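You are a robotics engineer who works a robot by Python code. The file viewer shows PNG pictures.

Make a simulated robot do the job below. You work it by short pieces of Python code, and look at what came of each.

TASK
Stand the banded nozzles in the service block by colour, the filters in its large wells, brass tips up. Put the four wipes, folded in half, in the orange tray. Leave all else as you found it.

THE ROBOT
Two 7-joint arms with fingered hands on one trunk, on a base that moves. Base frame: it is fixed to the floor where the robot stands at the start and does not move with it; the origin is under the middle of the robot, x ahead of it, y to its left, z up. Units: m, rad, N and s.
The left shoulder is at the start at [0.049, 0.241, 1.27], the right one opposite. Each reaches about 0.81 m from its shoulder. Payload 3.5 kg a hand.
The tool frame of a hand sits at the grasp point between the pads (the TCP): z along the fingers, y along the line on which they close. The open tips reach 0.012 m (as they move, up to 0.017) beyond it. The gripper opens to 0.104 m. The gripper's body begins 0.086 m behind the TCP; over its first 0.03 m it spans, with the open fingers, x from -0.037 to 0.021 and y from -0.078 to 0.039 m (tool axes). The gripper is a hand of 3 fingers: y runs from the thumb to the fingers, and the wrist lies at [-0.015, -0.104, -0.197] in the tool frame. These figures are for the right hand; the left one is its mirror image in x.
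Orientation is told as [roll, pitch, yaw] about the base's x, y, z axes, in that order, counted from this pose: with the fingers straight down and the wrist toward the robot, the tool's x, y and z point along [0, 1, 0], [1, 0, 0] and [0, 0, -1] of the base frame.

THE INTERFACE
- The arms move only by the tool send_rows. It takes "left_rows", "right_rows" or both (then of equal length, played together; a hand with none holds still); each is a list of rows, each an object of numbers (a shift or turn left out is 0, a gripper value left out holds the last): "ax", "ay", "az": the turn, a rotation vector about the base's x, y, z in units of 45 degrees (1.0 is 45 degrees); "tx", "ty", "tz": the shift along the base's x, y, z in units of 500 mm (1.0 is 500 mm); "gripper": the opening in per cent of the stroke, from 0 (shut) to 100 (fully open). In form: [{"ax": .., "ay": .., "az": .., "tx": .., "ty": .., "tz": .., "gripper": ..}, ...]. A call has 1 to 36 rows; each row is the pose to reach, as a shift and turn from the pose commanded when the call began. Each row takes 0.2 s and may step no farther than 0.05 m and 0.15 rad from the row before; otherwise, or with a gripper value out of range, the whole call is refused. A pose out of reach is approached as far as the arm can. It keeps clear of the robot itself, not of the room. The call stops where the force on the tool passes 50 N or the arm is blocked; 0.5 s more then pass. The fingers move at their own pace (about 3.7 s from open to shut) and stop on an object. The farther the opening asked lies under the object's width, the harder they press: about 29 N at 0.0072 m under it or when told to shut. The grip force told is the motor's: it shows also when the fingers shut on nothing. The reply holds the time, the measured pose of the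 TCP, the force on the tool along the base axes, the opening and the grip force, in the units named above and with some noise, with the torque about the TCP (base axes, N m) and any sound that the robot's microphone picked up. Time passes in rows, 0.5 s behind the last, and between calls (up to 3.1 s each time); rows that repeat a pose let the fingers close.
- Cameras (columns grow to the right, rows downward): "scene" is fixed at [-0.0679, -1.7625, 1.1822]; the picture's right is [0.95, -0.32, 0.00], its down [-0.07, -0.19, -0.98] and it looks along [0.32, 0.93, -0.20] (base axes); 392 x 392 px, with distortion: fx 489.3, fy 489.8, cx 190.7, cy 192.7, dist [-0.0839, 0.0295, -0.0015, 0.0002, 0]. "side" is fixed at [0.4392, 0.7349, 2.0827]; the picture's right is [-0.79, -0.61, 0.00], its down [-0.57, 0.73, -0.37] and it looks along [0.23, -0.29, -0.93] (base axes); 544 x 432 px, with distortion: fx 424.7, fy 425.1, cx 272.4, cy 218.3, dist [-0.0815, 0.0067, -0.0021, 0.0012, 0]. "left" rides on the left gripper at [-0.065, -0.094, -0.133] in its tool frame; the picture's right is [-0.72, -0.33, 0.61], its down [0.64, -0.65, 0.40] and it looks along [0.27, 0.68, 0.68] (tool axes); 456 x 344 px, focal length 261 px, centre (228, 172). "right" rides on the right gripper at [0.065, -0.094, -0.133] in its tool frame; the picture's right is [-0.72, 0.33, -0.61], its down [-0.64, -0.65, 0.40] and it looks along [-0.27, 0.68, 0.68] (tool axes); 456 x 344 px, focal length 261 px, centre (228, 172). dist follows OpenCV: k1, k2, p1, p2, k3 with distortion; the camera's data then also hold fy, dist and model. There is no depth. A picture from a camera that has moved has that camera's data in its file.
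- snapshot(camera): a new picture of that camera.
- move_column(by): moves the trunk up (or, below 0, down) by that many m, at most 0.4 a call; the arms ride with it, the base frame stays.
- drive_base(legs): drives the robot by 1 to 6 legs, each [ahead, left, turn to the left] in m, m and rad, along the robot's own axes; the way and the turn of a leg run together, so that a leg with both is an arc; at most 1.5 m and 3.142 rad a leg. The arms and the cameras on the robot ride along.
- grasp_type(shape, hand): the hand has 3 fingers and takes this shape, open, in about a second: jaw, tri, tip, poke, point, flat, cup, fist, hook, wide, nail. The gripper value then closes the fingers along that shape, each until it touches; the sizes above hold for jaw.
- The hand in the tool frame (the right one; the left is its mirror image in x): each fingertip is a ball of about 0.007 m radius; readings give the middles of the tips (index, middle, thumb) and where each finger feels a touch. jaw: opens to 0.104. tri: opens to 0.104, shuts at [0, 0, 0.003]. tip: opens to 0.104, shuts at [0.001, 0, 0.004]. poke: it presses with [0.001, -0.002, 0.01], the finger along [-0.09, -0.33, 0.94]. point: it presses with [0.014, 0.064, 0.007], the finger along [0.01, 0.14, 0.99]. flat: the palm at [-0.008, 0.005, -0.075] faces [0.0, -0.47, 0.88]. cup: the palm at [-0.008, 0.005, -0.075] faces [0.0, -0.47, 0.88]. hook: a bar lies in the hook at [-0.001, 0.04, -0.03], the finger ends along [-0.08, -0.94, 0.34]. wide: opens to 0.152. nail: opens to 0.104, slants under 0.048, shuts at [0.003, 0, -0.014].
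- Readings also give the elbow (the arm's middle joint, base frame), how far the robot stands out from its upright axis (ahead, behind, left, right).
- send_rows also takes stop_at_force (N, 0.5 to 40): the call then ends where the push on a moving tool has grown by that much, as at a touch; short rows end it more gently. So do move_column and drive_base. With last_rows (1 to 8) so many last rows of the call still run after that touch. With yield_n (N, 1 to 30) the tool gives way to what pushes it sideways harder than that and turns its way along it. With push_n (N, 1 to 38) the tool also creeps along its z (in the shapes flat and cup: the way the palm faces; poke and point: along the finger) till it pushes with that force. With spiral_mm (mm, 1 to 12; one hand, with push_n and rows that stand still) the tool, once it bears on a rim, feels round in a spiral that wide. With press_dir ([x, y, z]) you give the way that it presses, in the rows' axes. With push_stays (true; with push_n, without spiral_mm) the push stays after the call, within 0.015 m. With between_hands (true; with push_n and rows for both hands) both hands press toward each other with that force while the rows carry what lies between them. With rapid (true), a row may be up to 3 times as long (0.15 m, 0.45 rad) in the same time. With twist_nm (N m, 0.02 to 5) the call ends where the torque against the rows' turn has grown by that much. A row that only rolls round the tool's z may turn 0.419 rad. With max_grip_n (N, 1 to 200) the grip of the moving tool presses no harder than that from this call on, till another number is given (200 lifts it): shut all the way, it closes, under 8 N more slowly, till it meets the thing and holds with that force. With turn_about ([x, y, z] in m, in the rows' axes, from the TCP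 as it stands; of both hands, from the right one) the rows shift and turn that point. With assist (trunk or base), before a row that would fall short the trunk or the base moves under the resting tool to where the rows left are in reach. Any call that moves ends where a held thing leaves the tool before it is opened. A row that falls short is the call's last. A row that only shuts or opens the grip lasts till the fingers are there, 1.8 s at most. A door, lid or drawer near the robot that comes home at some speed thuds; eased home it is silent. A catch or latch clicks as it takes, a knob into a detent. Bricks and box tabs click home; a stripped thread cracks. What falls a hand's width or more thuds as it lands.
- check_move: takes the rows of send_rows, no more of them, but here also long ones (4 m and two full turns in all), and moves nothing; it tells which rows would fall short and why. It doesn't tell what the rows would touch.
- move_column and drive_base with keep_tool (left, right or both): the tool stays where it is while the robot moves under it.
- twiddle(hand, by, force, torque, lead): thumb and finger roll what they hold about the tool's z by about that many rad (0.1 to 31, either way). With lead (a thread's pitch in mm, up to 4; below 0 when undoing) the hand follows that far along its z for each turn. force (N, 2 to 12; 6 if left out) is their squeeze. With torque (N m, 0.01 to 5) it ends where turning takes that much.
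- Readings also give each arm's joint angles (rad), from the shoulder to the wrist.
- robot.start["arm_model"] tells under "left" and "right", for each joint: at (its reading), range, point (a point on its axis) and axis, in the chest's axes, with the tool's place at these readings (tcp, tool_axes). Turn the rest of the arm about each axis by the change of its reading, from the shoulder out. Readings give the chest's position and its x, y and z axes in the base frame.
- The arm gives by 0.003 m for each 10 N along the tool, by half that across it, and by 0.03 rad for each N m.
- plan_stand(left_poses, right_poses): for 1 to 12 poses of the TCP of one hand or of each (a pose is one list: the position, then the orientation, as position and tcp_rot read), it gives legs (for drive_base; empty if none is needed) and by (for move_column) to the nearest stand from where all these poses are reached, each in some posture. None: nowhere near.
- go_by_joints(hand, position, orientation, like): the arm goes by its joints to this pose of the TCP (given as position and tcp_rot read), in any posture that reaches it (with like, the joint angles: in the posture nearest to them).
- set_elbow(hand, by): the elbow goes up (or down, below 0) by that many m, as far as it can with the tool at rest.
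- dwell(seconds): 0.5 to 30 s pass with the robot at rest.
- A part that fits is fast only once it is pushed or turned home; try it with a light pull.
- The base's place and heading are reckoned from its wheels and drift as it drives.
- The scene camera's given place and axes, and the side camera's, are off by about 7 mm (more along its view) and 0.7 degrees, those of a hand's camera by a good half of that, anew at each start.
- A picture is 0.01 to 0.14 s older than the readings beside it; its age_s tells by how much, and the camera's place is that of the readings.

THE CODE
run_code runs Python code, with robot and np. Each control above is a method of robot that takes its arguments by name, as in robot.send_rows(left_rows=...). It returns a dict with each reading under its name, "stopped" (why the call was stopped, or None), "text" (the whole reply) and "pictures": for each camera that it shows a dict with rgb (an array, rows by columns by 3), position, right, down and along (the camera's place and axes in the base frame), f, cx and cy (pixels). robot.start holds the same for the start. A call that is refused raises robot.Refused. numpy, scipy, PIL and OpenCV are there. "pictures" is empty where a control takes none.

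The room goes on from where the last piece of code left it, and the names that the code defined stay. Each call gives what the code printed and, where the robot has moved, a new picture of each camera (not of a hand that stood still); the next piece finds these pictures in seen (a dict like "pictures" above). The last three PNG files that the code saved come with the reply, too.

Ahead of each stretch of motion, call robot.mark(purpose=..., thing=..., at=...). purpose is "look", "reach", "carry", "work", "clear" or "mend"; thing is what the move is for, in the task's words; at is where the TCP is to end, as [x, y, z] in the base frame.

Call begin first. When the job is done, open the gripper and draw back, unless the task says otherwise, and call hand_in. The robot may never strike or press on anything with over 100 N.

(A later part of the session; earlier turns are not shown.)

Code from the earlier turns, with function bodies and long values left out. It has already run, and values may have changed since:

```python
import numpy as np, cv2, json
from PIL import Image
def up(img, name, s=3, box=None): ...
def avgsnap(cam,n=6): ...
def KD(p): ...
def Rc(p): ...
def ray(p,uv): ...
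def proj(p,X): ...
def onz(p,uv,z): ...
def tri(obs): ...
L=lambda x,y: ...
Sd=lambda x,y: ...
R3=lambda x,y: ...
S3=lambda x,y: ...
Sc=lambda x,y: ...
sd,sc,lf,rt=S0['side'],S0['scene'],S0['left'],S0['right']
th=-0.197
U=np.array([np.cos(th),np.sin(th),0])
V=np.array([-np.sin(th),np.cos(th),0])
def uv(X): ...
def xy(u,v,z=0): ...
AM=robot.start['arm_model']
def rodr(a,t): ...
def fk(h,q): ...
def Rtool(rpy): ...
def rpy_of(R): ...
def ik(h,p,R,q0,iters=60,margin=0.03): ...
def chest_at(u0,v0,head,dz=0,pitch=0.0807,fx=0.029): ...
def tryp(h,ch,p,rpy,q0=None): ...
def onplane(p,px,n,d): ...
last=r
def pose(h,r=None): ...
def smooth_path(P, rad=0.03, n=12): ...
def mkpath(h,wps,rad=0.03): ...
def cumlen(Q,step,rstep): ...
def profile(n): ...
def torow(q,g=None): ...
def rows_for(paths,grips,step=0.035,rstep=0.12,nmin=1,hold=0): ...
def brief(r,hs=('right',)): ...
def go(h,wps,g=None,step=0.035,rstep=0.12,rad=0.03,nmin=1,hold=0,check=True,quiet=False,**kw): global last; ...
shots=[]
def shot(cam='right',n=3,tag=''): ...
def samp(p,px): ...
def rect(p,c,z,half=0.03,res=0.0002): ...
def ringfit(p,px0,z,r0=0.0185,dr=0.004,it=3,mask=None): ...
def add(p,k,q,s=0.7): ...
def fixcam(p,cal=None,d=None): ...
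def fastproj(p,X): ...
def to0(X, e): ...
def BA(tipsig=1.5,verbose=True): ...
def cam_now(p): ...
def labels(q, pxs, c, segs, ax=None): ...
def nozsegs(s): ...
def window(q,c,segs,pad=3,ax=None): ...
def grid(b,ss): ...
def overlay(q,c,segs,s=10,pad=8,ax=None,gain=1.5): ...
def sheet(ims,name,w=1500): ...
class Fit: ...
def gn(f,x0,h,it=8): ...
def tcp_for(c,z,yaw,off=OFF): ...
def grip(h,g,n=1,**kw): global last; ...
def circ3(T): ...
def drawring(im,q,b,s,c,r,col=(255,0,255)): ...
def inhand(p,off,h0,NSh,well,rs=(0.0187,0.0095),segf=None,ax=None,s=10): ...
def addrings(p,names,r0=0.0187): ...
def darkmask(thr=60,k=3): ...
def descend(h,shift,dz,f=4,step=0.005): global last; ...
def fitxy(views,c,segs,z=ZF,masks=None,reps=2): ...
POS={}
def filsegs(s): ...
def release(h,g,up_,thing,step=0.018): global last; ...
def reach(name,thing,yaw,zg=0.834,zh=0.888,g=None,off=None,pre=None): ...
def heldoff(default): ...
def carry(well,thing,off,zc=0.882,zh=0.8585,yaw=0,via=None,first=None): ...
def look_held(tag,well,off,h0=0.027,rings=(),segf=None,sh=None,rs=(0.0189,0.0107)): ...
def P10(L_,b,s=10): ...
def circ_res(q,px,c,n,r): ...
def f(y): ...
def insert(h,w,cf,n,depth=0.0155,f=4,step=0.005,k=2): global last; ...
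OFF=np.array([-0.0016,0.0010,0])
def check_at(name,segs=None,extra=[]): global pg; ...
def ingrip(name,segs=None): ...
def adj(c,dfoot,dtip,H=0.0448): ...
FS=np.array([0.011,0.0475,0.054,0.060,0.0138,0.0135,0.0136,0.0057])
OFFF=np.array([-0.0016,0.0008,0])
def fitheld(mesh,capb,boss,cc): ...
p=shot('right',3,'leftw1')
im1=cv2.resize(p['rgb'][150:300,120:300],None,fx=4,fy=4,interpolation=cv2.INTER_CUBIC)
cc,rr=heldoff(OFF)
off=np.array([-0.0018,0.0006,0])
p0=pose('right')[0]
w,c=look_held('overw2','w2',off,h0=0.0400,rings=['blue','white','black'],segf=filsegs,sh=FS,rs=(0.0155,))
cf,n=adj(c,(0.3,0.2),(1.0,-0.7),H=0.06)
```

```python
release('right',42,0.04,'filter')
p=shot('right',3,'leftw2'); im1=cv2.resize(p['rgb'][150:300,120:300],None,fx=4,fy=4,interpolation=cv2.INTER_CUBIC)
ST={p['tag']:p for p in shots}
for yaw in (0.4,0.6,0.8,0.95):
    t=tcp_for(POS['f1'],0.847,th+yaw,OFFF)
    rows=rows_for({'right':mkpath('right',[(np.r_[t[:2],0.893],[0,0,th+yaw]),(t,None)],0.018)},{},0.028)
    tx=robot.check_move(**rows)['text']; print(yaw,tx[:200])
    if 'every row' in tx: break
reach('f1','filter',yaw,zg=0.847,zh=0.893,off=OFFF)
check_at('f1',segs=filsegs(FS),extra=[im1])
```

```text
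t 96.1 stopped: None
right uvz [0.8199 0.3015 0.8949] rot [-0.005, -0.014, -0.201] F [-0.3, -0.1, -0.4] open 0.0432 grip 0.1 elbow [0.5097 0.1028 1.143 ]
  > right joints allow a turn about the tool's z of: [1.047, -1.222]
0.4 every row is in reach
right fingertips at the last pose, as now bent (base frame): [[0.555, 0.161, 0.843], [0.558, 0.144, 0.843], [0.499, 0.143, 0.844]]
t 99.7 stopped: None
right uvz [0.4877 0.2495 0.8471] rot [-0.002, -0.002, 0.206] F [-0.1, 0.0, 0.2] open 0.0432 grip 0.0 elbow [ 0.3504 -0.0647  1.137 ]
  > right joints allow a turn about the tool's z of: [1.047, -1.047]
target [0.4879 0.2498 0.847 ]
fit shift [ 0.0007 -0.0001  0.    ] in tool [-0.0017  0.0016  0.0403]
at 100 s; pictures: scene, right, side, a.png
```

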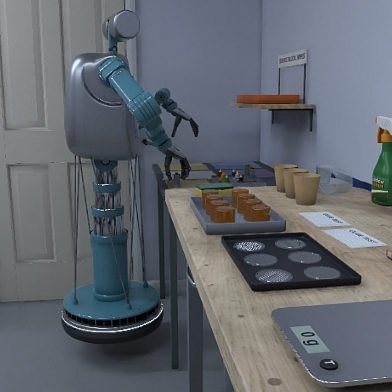

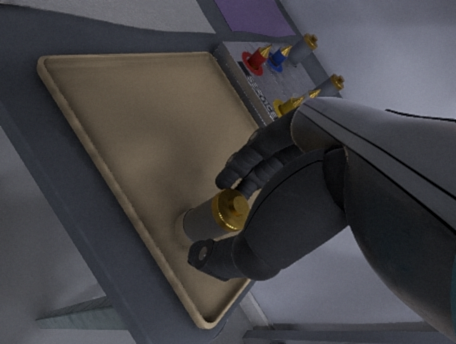

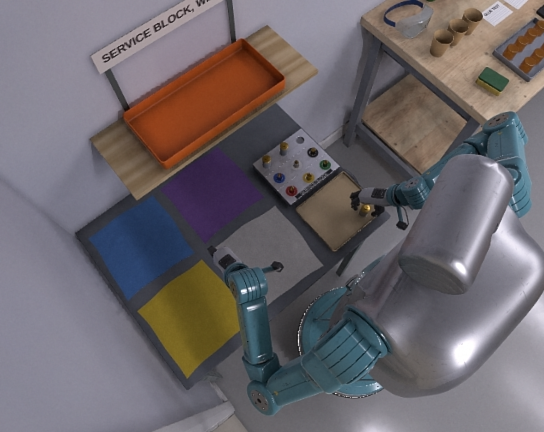

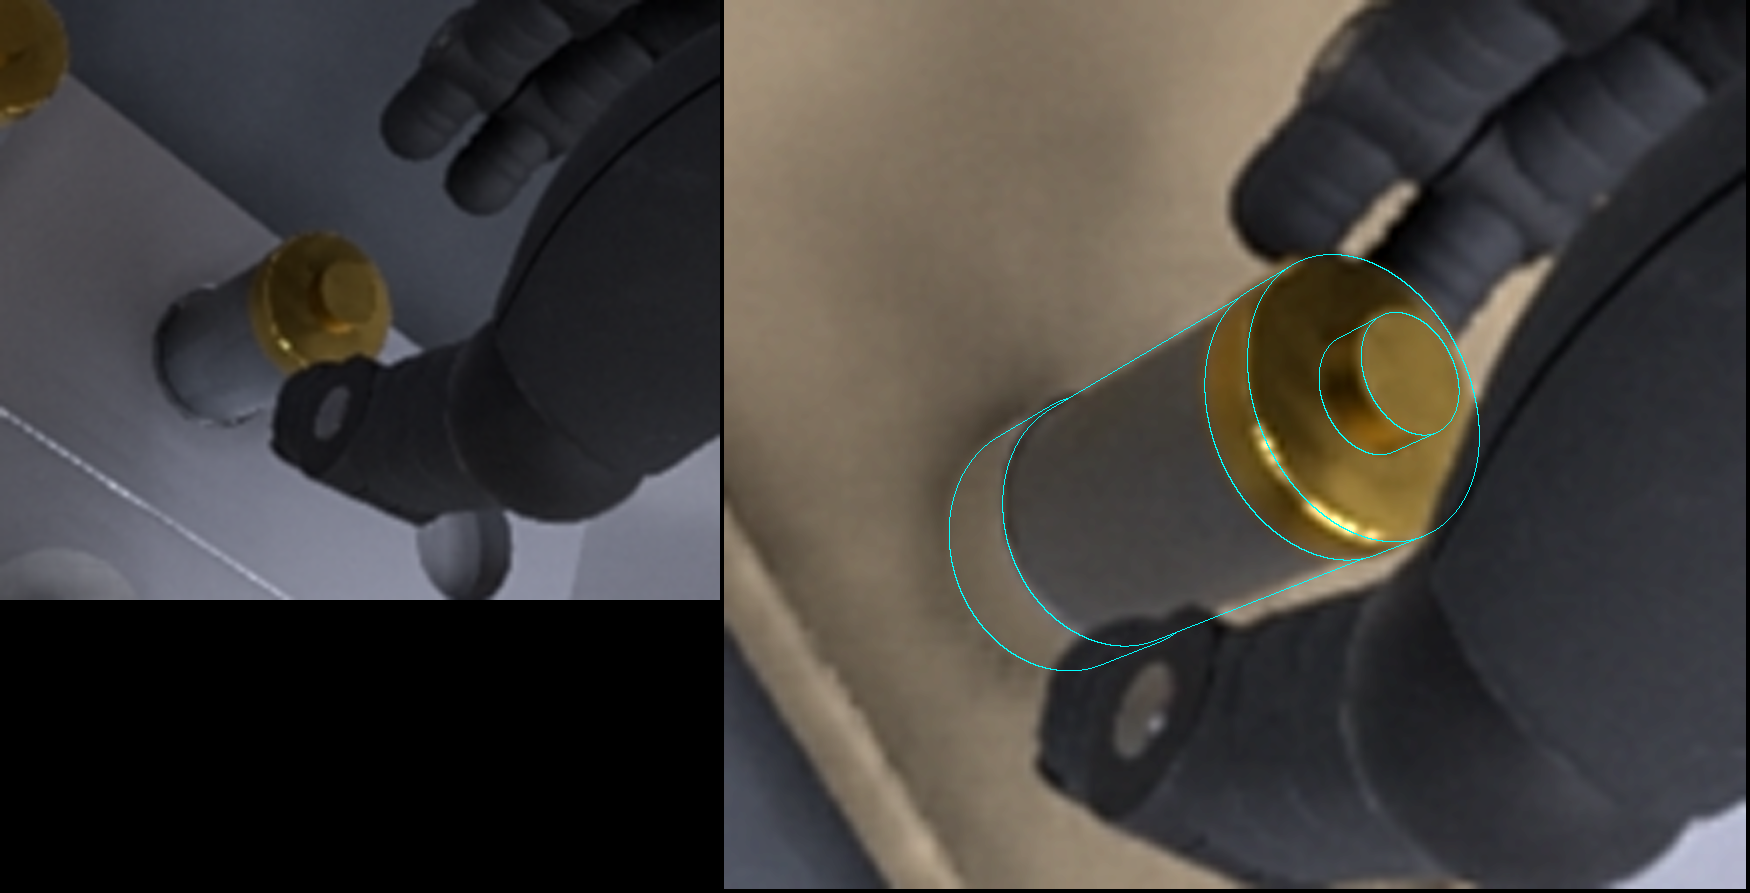

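```python
grip('right',15,max_grip_n=14); cc,rr=heldoff(OFF)
assert cc is not None and np.linalg.norm(cc-[-0.0018,0.001])<0.003
off=np.array([-0.0021,0.0008,0]); p0=pose('right')[0]
carry('w3','filter',off,zc=0.918,zh=0.874,first=np.r_[p0[:2],0.875],via=[(xy(0.62,0.232,0.918),[0,0,th+0.2])]); heldoff(OFF)
w,c=look_held('overw3','w3',off,h0=0.0402,rings=['blue','black'],segf=filsegs,sh=FS,rs=(0.0155,))
```

```text
t 100.8 stopped: None
right uvz [0.4876 0.2496 0.8472] rot [-0.002, -0.002, 0.206] F [-0.3, 0.2, 0.1] open 0.0238 grip 9.7 elbow [ 0.3504 -0.0647  1.137 ]
  > left_mean force: [0.22, 0.05, 0.09]
  > right_mean force: [-0.13, 0.11, 0.23]
  > right_touch: [[0.0043, 0.0126, 0.0029], [-0.009, 0.0135, 0.0029], [-0.0003, -0.0111, 0.0021]]
  > right joints allow a turn about the tool's z of: [1.047, -1.047]
[[0.0067, 0.0174, 0.004], [-0.0115, 0.0181, 0.0036], [0.0005, -0.0166, 0.0026]]
touch circle [-0.0031  0.0017] 0.013147734303680129
t 104.7 stopped: None
right uvz [0.8211 0.2267 0.8739] rot [0.0, -0.002, -0.197] F [-0.1, 0.3, -0.4] open 0.0215 grip 13.9 elbow [0.4927 0.0606 1.145 ]
  > right_touch: [[0.0032, 0.0134, 0.0046], [-0.0085, 0.0131, 0.0031], [0.0004, -0.0104, 0.0023]]
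  > right joints allow a turn about the tool's z of: [1.222, -0.524]
target [0.8203 0.2267 0.874 ]
touch circle [-0.0024  0.002 ] 0.012693535556491373
black [-0.0001 -0.0011  0.    ] 0.0191 5e-05 50
well - foot [-0.001  -0.0011 -0.0082]
at 105 s; pictures: scene, right, side, a.png
```

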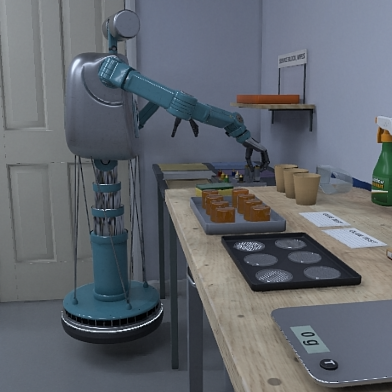

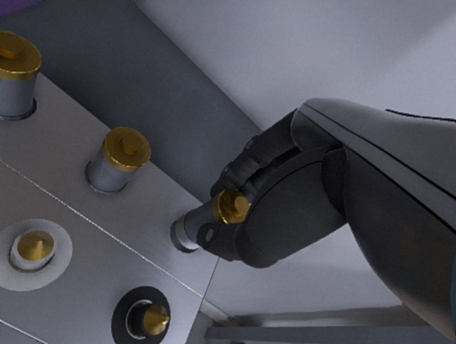

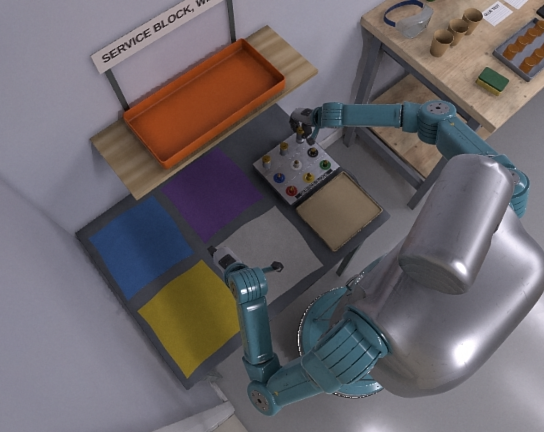

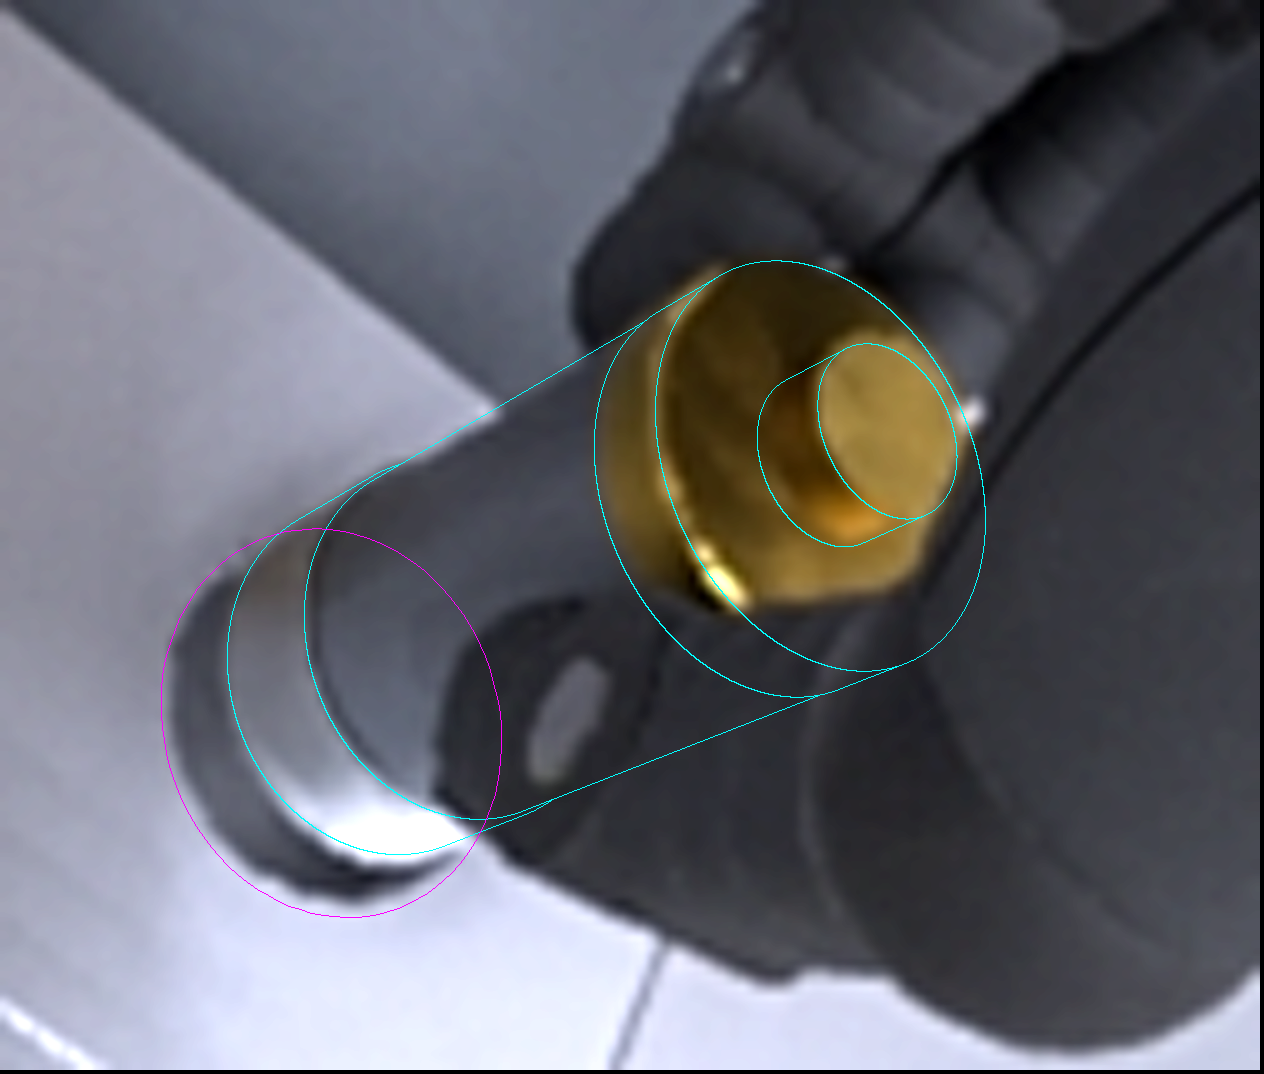

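```python
cf,n=adj(c,(0.1,0.3),(0.4,-0.7),H=0.06)
insert('right',w+xy(0.0002,0.0002),cf,n,depth=0.013,f=5,k=1)
```

```text
foot in tool [-0.0023  0.0006  0.0402] axis [0.0136 0.0016 0.9999] well-foot [-0.0008 -0.001  -0.0082]
t 106.1 stopped: None
right uvz [0.8198 0.2261 0.8554] rot [0.0, -0.014, -0.197] F [0.5, -0.9, 4.3] open 0.0215 grip 13.9 elbow [0.4897 0.0651 1.136 ]
  > right_touch: [[0.0025, 0.0135, 0.0039], [-0.0088, 0.013, 0.0029], [-0.0004, -0.0114, 0.0022]]
  > right joints allow a turn about the tool's z of: [1.222, -0.349]
foot now [0.821  0.2238 0.8152] rel. well [-0.0002  0.0002 -0.0103]
at 106 s; pictures: scene, right, side
```

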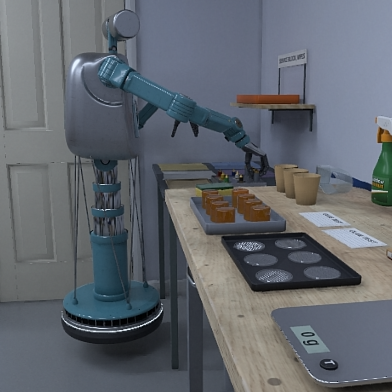

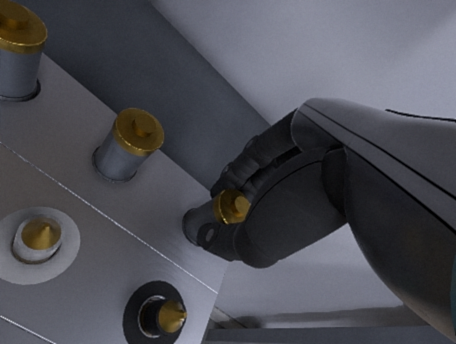

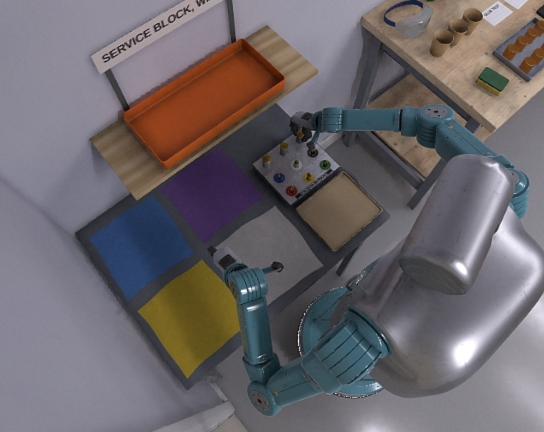

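```python
release('right',42,0.045,'filter')
p=shot('right',3,'leftw3')
def topview(q,z,u0,u1,v0,v1,res=0.001,gamma=0.7,gridstep=0.05):
    us=np.arange(u1,u0,-res);vs=np.arange(v1,v0,-res);Vv,Uu=np.meshgrid(vs,us)
    X=Uu[...,None]*U+Vv[...,None]*V+np.array([0,0,z])
    px=fastproj(q,X).astype(np.float32); dep=(X-q['position'])@q['along']
    im=cv2.remap(q['rgb'],px[...,0],px[...,1],cv2.INTER_CUBIC); im[dep<0.02]=0
    im=(255*(im/255.)**gamma).astype(np.uint8).copy()
    if gridstep:
        for g in np.arange(np.ceil(u0/gridstep)*gridstep,u1,gridstep):
            y=int(round((u1-g)/res)); im[y:y+1,::4]=(0,255,255); cv2.putText(im,'%.2f'%g,(2,y-2),0,0.42,(0,255,0))
        for g in np.arange(np.ceil(v0/gridstep)*gridstep,v1,gridstep):
            x=int(round((v1-g)/res)); im[::4,x:x+1]=(0,255,255); cv2.putText(im,'%.2f'%g,(x+2,12),0,0.42,(0,255,0))
    return im
sheet([topview(cam_now(sd),0.8032,0.35,1.12,0.1,1.08,0.0007)],'a.png')
sheet([topview(cam_now(sd),1.172,0.75,1.12,0.1,0.85,0.0007)],'b.png')
```

```text
t 109.0 stopped: None
right uvz [0.8194 0.2257 0.8973] rot [-0.002, -0.011, -0.197] F [-0.3, 0.1, -0.2] open 0.0435 grip 0.0 elbow [0.4905 0.051  1.152 ]
  > right joints allow a turn about the tool's z of: [1.396, -1.222]
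at 109 s; pictures: scene, right, side, a.png, b.png
```

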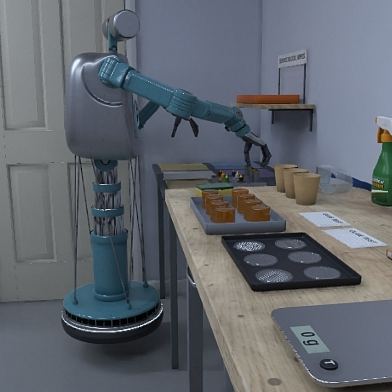

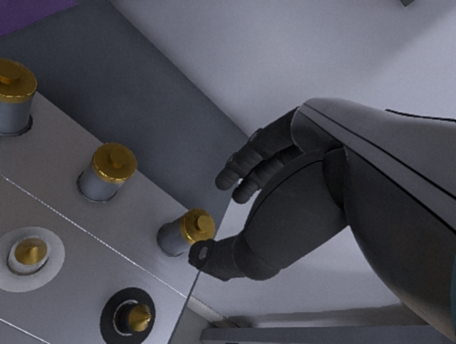

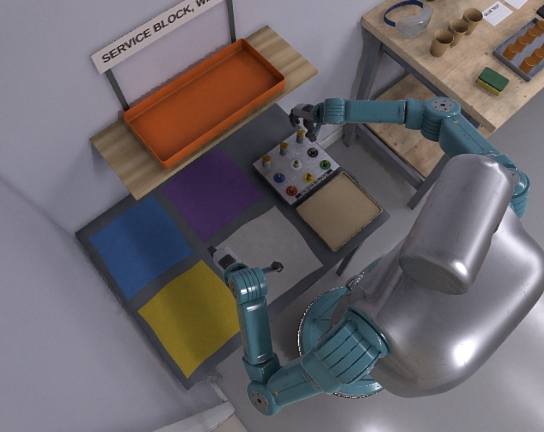

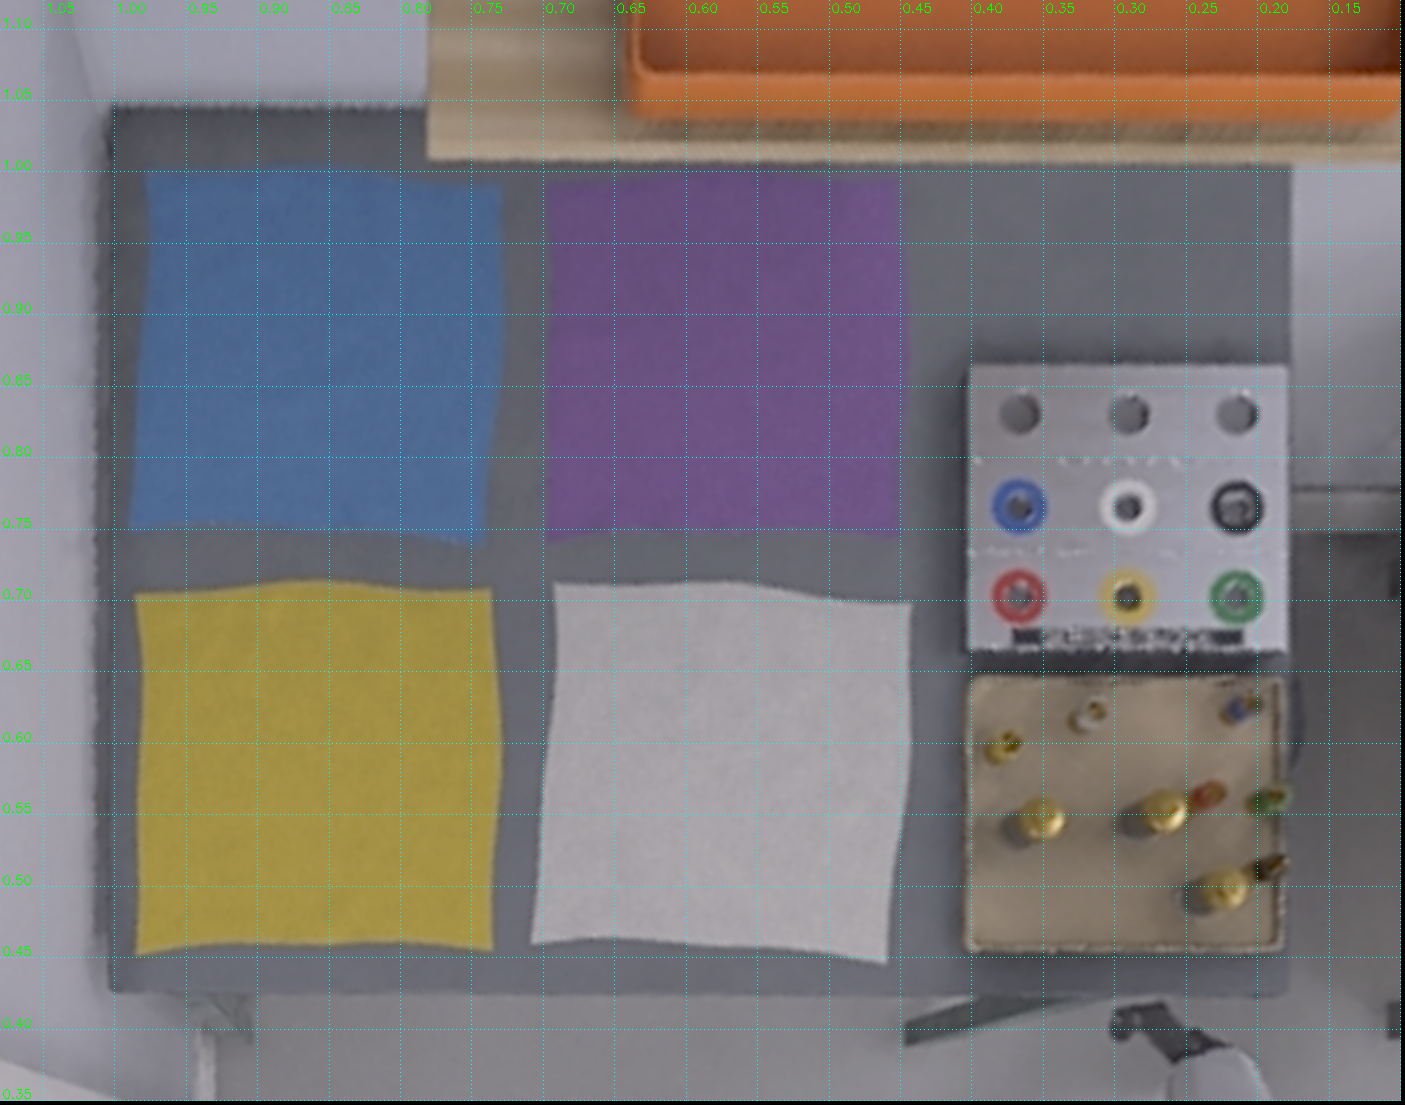

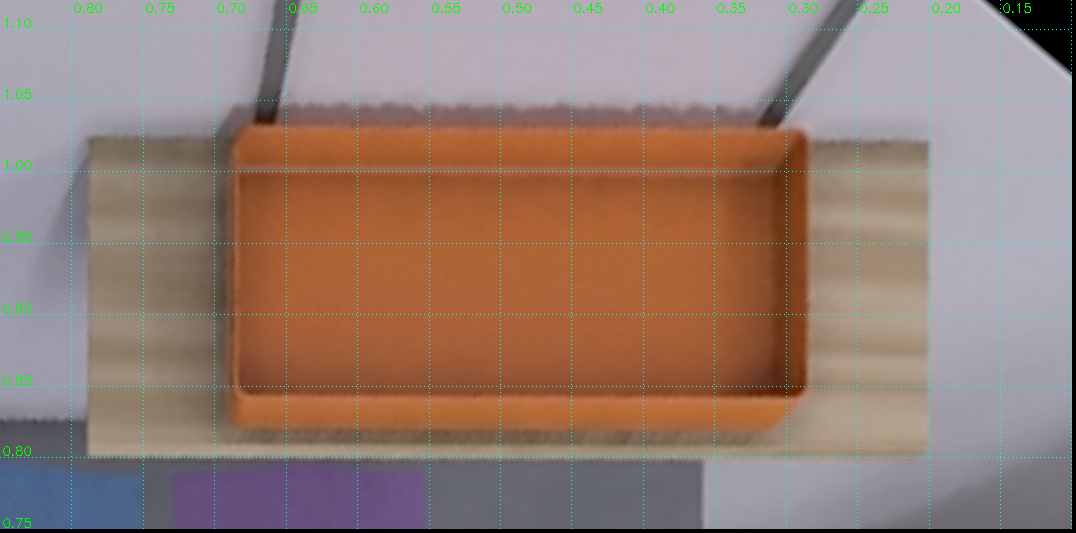

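```python
s1=avgsnap('scene',6); s1['cam']='scene'; 
im=cv2.resize(s1['rgb'][0:360,40:260],None,fx=4.5,fy=4.5,interpolation=cv2.INTER_CUBIC); im=(255*(im/255.)**0.7).astype(np.uint8)
bx,by,bh=last['robot x, y, heading']; print(uv([bx,by]),bh-th,last['chest position'],last['trunk travel left (down, up)'])
for z,r_ in ((0.803,0.13),(0.803,0.16),(0.2,0.24)):
    an=np.linspace(0,6.29,60);px=fastproj(s1,np.c_[bx+r_*np.cos(an),by+r_*np.sin(an),z+0*an]); cv2.polylines(im,[np.round((px-[40,0]+.5)*4.5).astype(np.int32)],True,(255,0,255),1)
Image.fromarray(im).save('a.png')
up(sc['rgb'],'b.png',4.5,(0,0,180,392))
```

```text
[0.1916 0.4249 0.    ] 0.013000000000000012 [0.3033, 0.3757, 1.2712] [-0.365, 0.389]
at 109 s; pictures: a.png, b.png
```

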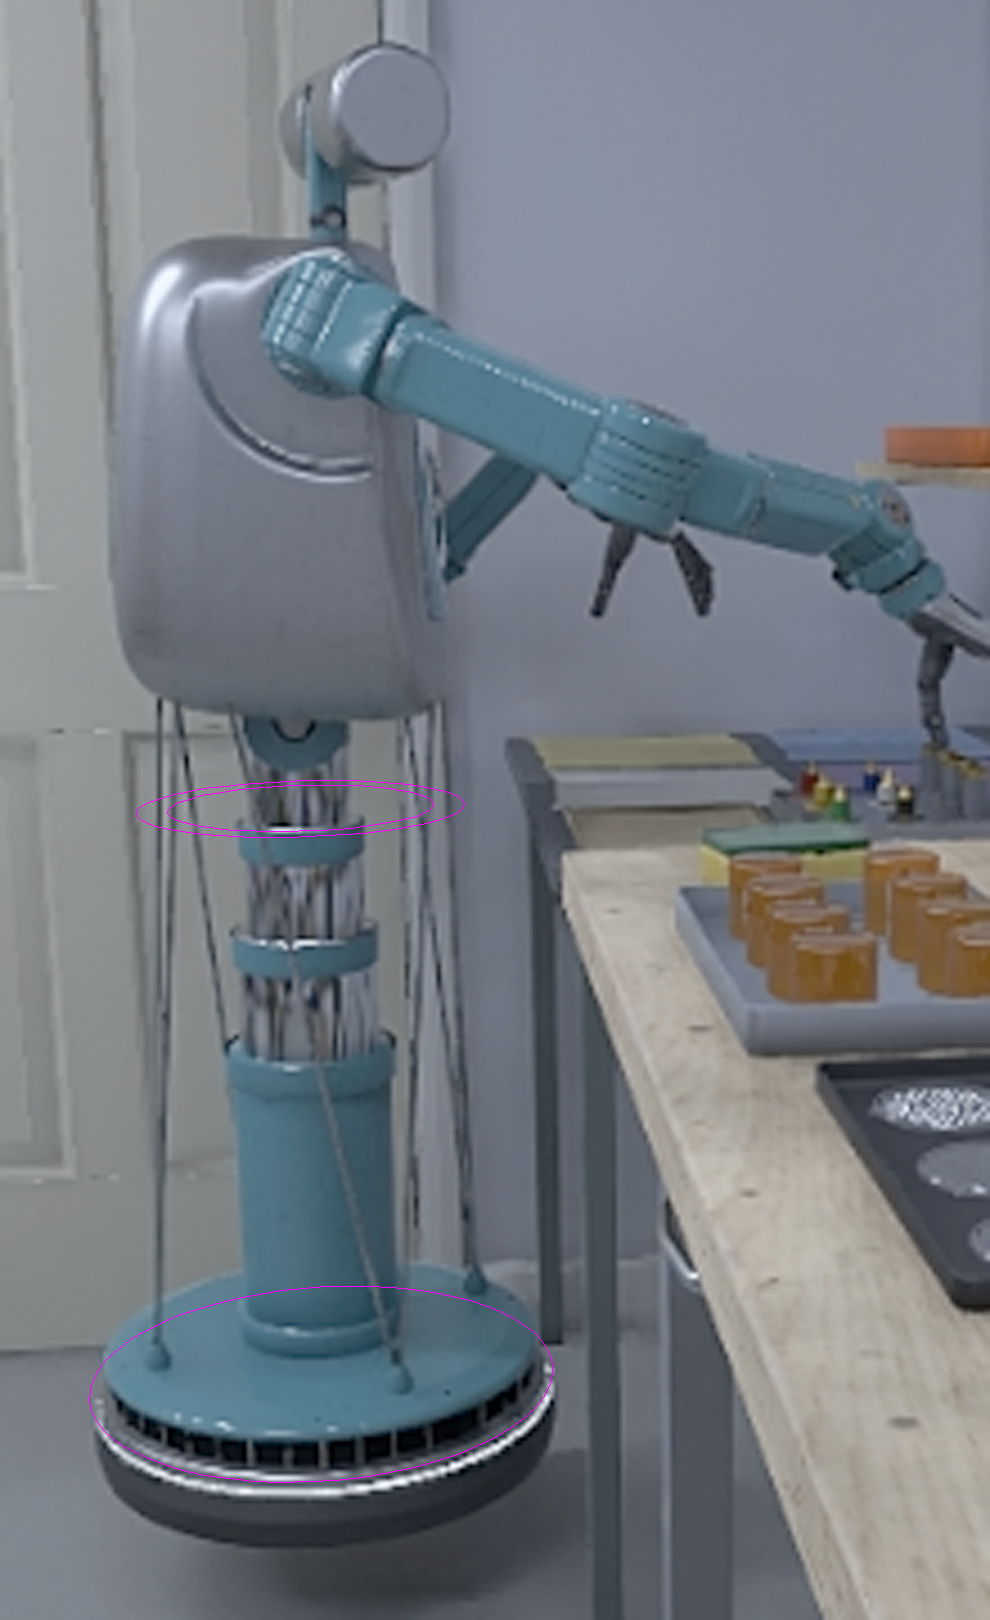

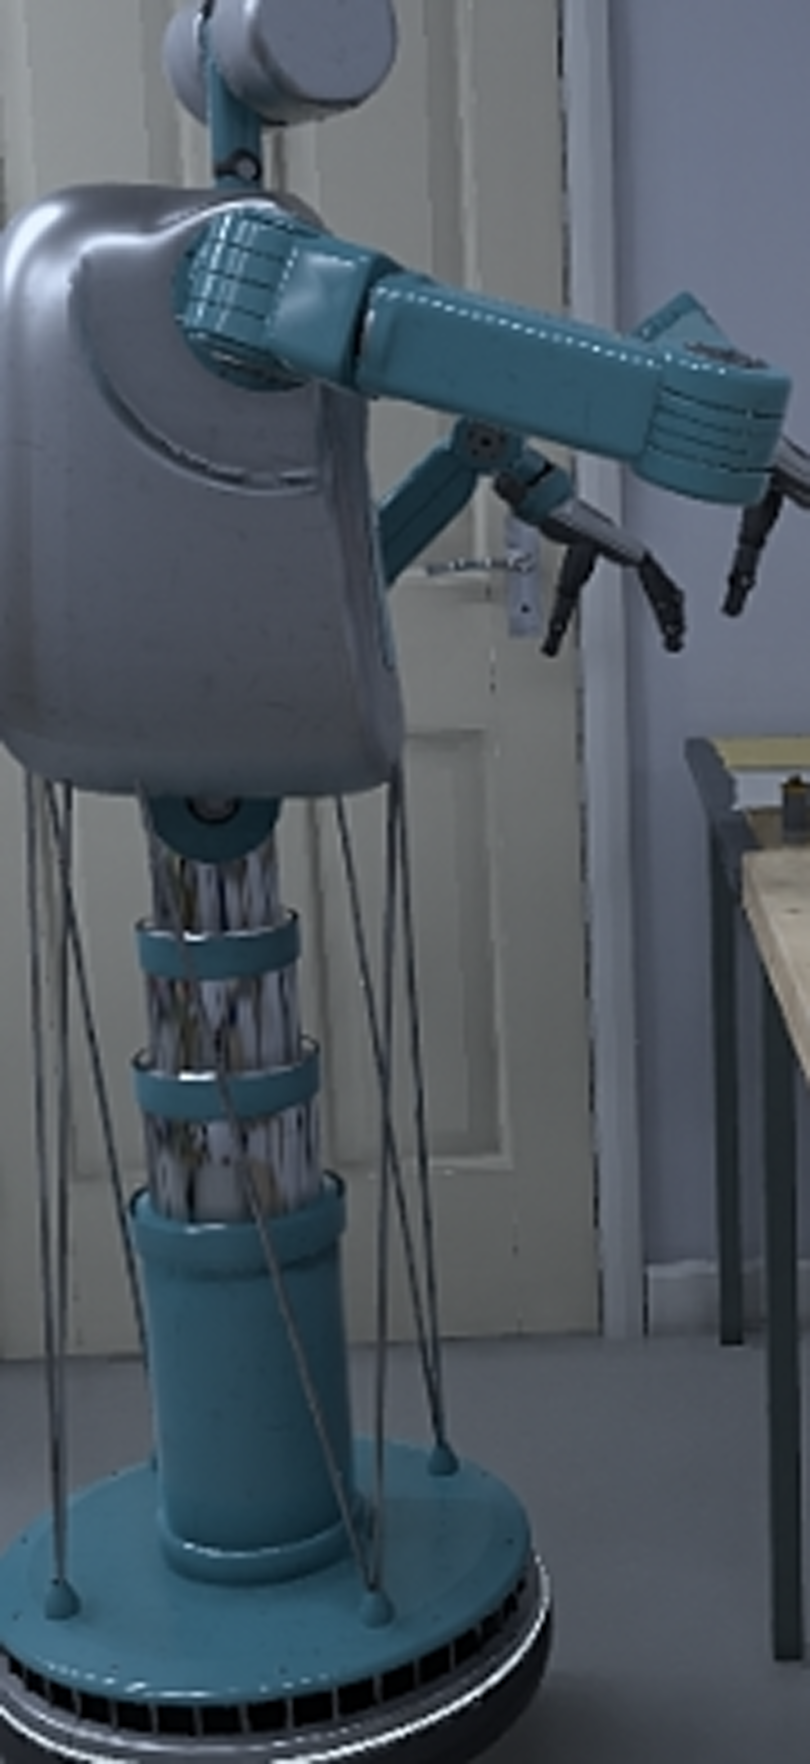

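```python
def reach_margin(h,ch,p,rpy):
    # 0.583 = upper arm + forearm; wrist centre for joint 7 free
    c,Rc_=ch; R=Rc_.T@Rtool(rpy); x=Rc_.T@(p-c); m=AM[h]
    TA=np.array(m['tool_axes']).T
    w7=x+R@(TA.T@(np.array(m['point'][6])-m['tcp'])); a7=R@(TA.T@np.array(m['axis'][6]))
    w6=x+R@(TA.T@(np.array(m['point'][5])-m['tcp']))
    return np.linalg.norm(w6-np.array(m['point'][1]))
for h in('left','right'):
    m=AM[h];TA=np.array(m['tool_axes']).T
    print(h,[TA.T@(np.array(m['point'][i])-m['tcp']) for i in(5,6)],TA.T@np.array(m['axis'][6]))
    print(max(np.linalg.norm(fk(h,np.r_[m['at'][:3],e,m['at'][4:]])[2][5]-fk(h,m['at'])[2][1]) for e in np.linspace(0.04,2.5,50)), np.linalg.norm(fk(h,np.r_[m['at'][:3],2.51,m['at'][4:]])[2][5]-fk(h,m['at'])[2][1]))
T={'white':((0.573,0.475),(0.586,0.678)),'purple':((0.868,0.472),(0.867,0.677)),'yellow':((0.581,0.757),(0.579,0.962)),'blue':((0.864,0.755),(0.874,0.96))}
for (u0,v0,hd,dz,pit) in [(0.192,0.425,0,0,0.08),(0.255,0.55,0,0,0.08),(0.255,0.55,0,-0.06,0.08),(0.255,0.62,0,0,0.08),(0.255,0.62,0,-0.06,0.08),(0.25,0.62,0,-0.15,0.2),(0.235,0.58,0.25,-0.06,0.08),(0.23,0.55,0.3,-0.15,0.2)]:
    ch=chest_at(u0,v0,hd,dz,pit,0.36*np.sin(pit)); s=''
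    for k,(a_,b_) in T.items():
        s+=' %s R%.3f L%.3f'%(k,min(reach_margin('right',ch,xy(*a_,0.812),[0,0,th+y_]) for y_ in(0,.2,.35)),min(reach_margin('left',ch,xy(*b_,0.812),[0,0,th+y_]) for y_ in(-.2,0,.2,.35)))
    s+=' tray R%.3f L%.3f'%(reach_margin('right',ch,xy(0.98,0.42,1.16),[0,-0.2,th]),reach_margin('left',ch,xy(0.98,0.625,1.16),[0,-0.2,th]))
    print((u0,v0,hd,dz,pit),s)
```

```text
left [array([ 0.0152, -0.1044, -0.1973]), array([ 0.0152, -0.0713, -0.1534])] [-0.     -0.6018 -0.7986]
0.5828135136184985 0.2358136894249146
right [array([-0.0152, -0.1045, -0.1973]), array([-0.0152, -0.0714, -0.1533])] [0.     0.6018 0.7987]
0.5827964164464138 0.23582468480023697
(0.192, 0.425, 0, 0, 0.08)  white R0.428 L0.355 purple R0.640 L0.583 yellow R0.634 L0.446 blue R0.788 L0.651 tray R0.640 L0.602
(0.255, 0.55, 0, 0, 0.08)  white R0.336 L0.328 purple R0.548 L0.537 yellow R0.510 L0.347 blue R0.666 L0.555 tray R0.547 L0.559
(0.255, 0.55, 0, -0.06, 0.08)  white R0.291 L0.283 purple R0.522 L0.511 yellow R0.482 L0.304 blue R0.644 L0.530 tray R0.557 L0.569
(0.255, 0.62, 0, 0, 0.08)  white R0.317 L0.351 purple R0.534 L0.553 yellow R0.458 L0.323 blue R0.627 L0.541 tray R0.539 L0.582
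(0.255, 0.62, 0, -0.06, 0.08)  white R0.270 L0.309 purple R0.508 L0.527 yellow R0.426 L0.276 blue R0.604 L0.514 tray R0.549 L0.591
(0.25, 0.62, 0, -0.15, 0.2)  white R0.182 L0.234 purple R0.443 L0.464 yellow R0.375 L0.191 blue R0.550 L0.450 tray R0.542 L0.585
(0.235, 0.58, 0.25, -0.06, 0.08)  white R0.253 L0.350 purple R0.477 L0.591 yellow R0.428 L0.343 blue R0.587 L0.595 tray R0.514 L0.654
(0.23, 0.55, 0.3, -0.15, 0.2)  white R0.162 L0.280 purple R0.406 L0.540 yellow R0.389 L0.287 blue R0.535 L0.552 tray R0.502 L0.652
at 109 s; pictures: none, as the robot has not moved
```

```python
def go2(wl,wr,gl=None,gr=None,step=0.035,rstep=0.12,rad=0.03,nmin=1,hold=0,dry=False,**kw):
    global last
    paths={};gs={}
    if wl: paths['left']=mkpath('left',wl,rad);gs['left']=gl
    if wr: paths['right']=mkpath('right',wr,rad);gs['right']=gr
    rows=rows_for(paths,gs,step,rstep,nmin,hold)
    c=robot.check_move(**rows)
    if dry: print(len(list(rows.values())[0]),c['text']); return rows
    if 'fall short' in c['text']:
        print(c['text']); raise RuntimeError('reach')
    last=robot.send_rows(**rows,**kw); brief(last,('left','right')); return last
Yw=[0,0,th-0.056]
PL=xy(0.5848,0.672);PR=xy(0.5735,0.472)
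Z=lambda p,z: np.r_[p[:2],z]
robot.mark(purpose='reach',thing='white wipe',at=list(map(float,Z(PR,0.814))))
go2([(Z(PL,0.89),Yw),(Z(PL,0.820),None)],[(xy(0.78,0.26,0.908),[0,0,th]),(xy(0.64,0.42,0.905),None),(Z(PR,0.87),Yw),(Z(PR,0.820),None)],45,45)
print(last['left_fingertips'],last['right_fingertips'])
def both(name='a.png',s=2,g=0.75):
    ims=[]
    for c_ in('left','right'):
        p=shot(c_,3,'both'); p['ep']=1
        ims.append((255*(cv2.resize(p['rgb'],None,fx=s,fy=s,interpolation=cv2.INTER_CUBIC)/255.)**g).astype(np.uint8))
    sheet(ims,name,2000)
both()
```

```text
t 112.2 stopped: None
left uvz [0.5849 0.6719 0.8204] rot [0.003, -0.004, -0.25] F [0.2, -0.1, 0.5] open 0.047 grip 0.1 elbow [0.2184 0.7859 0.991 ]
right uvz [0.5734 0.4725 0.8203] rot [0.003, -0.003, -0.253] F [-0.4, 0.1, 0.7] open 0.0467 grip 0.1 elbow [0.4635 0.1863 1.058 ]
  > left joints allow a turn about the tool's z of: [3.84, -0.873]
  > right joints allow a turn about the tool's z of: [1.222, -1.571]
[[-0.0068, 0.0312, 0.0051], [0.0108, 0.0309, 0.004], [0.0003, -0.031, 0.0035]] [[0.0055, 0.0296, 0.0043], [-0.0114, 0.0315, 0.0041], [-0.001, -0.0314, 0.0032]]
at 112 s; pictures: scene, right, left, side, a.png
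```

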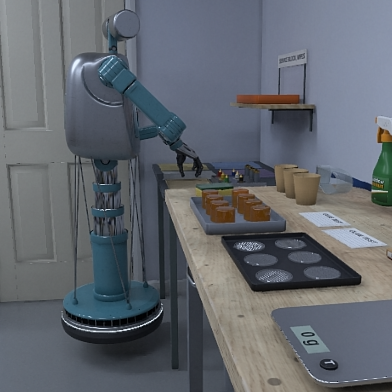

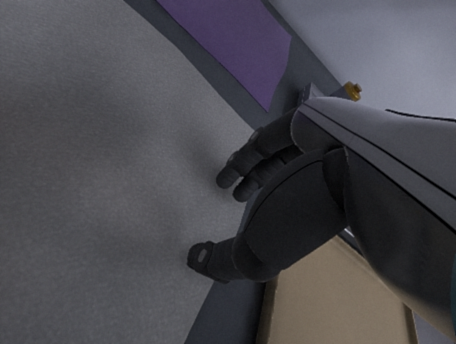

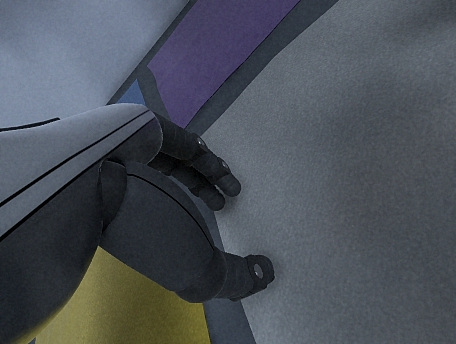

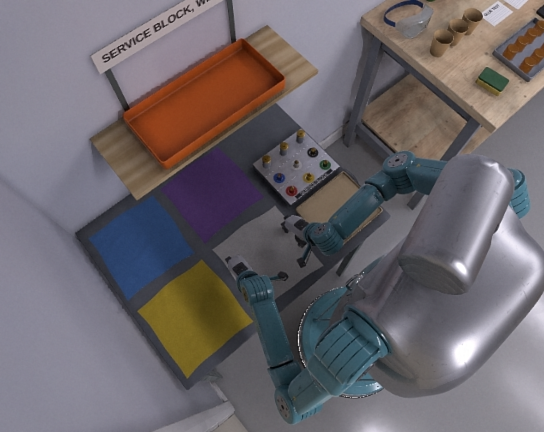

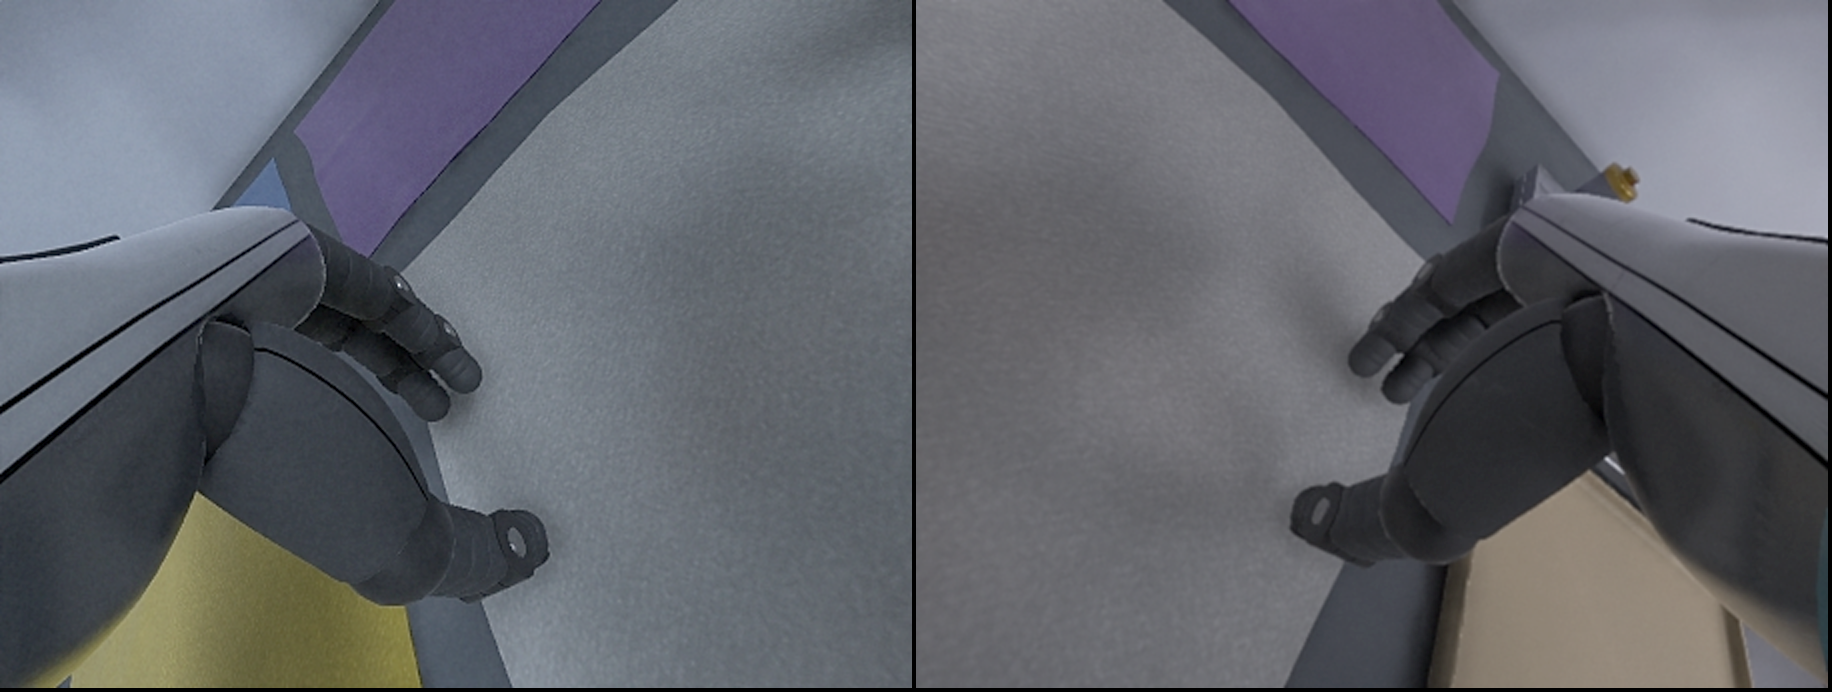

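```python
def pinch(hands,thing,push=4,n0=5):
    global last
    robot.mark(purpose='work',thing=thing,at=list(map(float,pose(hands[-1])[0]-[0,0,0.006])))
    rows=[{'tz':0.0}]*n0+[dict(gripper=0.0)]*3
    last=robot.send_rows(**{h+'_rows':rows for h in hands},push_n=push,max_grip_n=200); brief(last,hands)
    for h in hands: print(last[h+'_fingertips'])
pinch(('left','right'),'white wipe')
both()
```

```text
t 116.9 stopped: None
left uvz [0.5849 0.6721 0.8124] rot [0.003, -0.005, -0.25] F [0.2, -0.2, 1.4] open 0.0 grip 29.1 elbow [0.2166 0.7846 0.991 ]
right uvz [0.5728 0.4718 0.8132] rot [0.005, -0.003, -0.253] F [-0.7, 0.5, 1.9] open 0.0 grip 29.2 elbow [0.4606 0.1857 1.055 ]
  > left_mean force: [0.03, 0.03, 1.44]
  > right_mean force: [-0.2, 0.75, 2.99]
  > left joints allow a turn about the tool's z of: [3.84, -0.873]
  > right joints allow a turn about the tool's z of: [0.873, -1.571]
[[-0.007, 0.0007, 0.0038], [0.0105, -0.0025, 0.0037], [0.0009, -0.0012, 0.0029]]
[[0.006, 0.0076, 0.0032], [-0.0099, -0.007, 0.0001], [0.0016, 0.0023, -0.0017]]
at 117 s; pictures: scene, right, left, side, a.png
```

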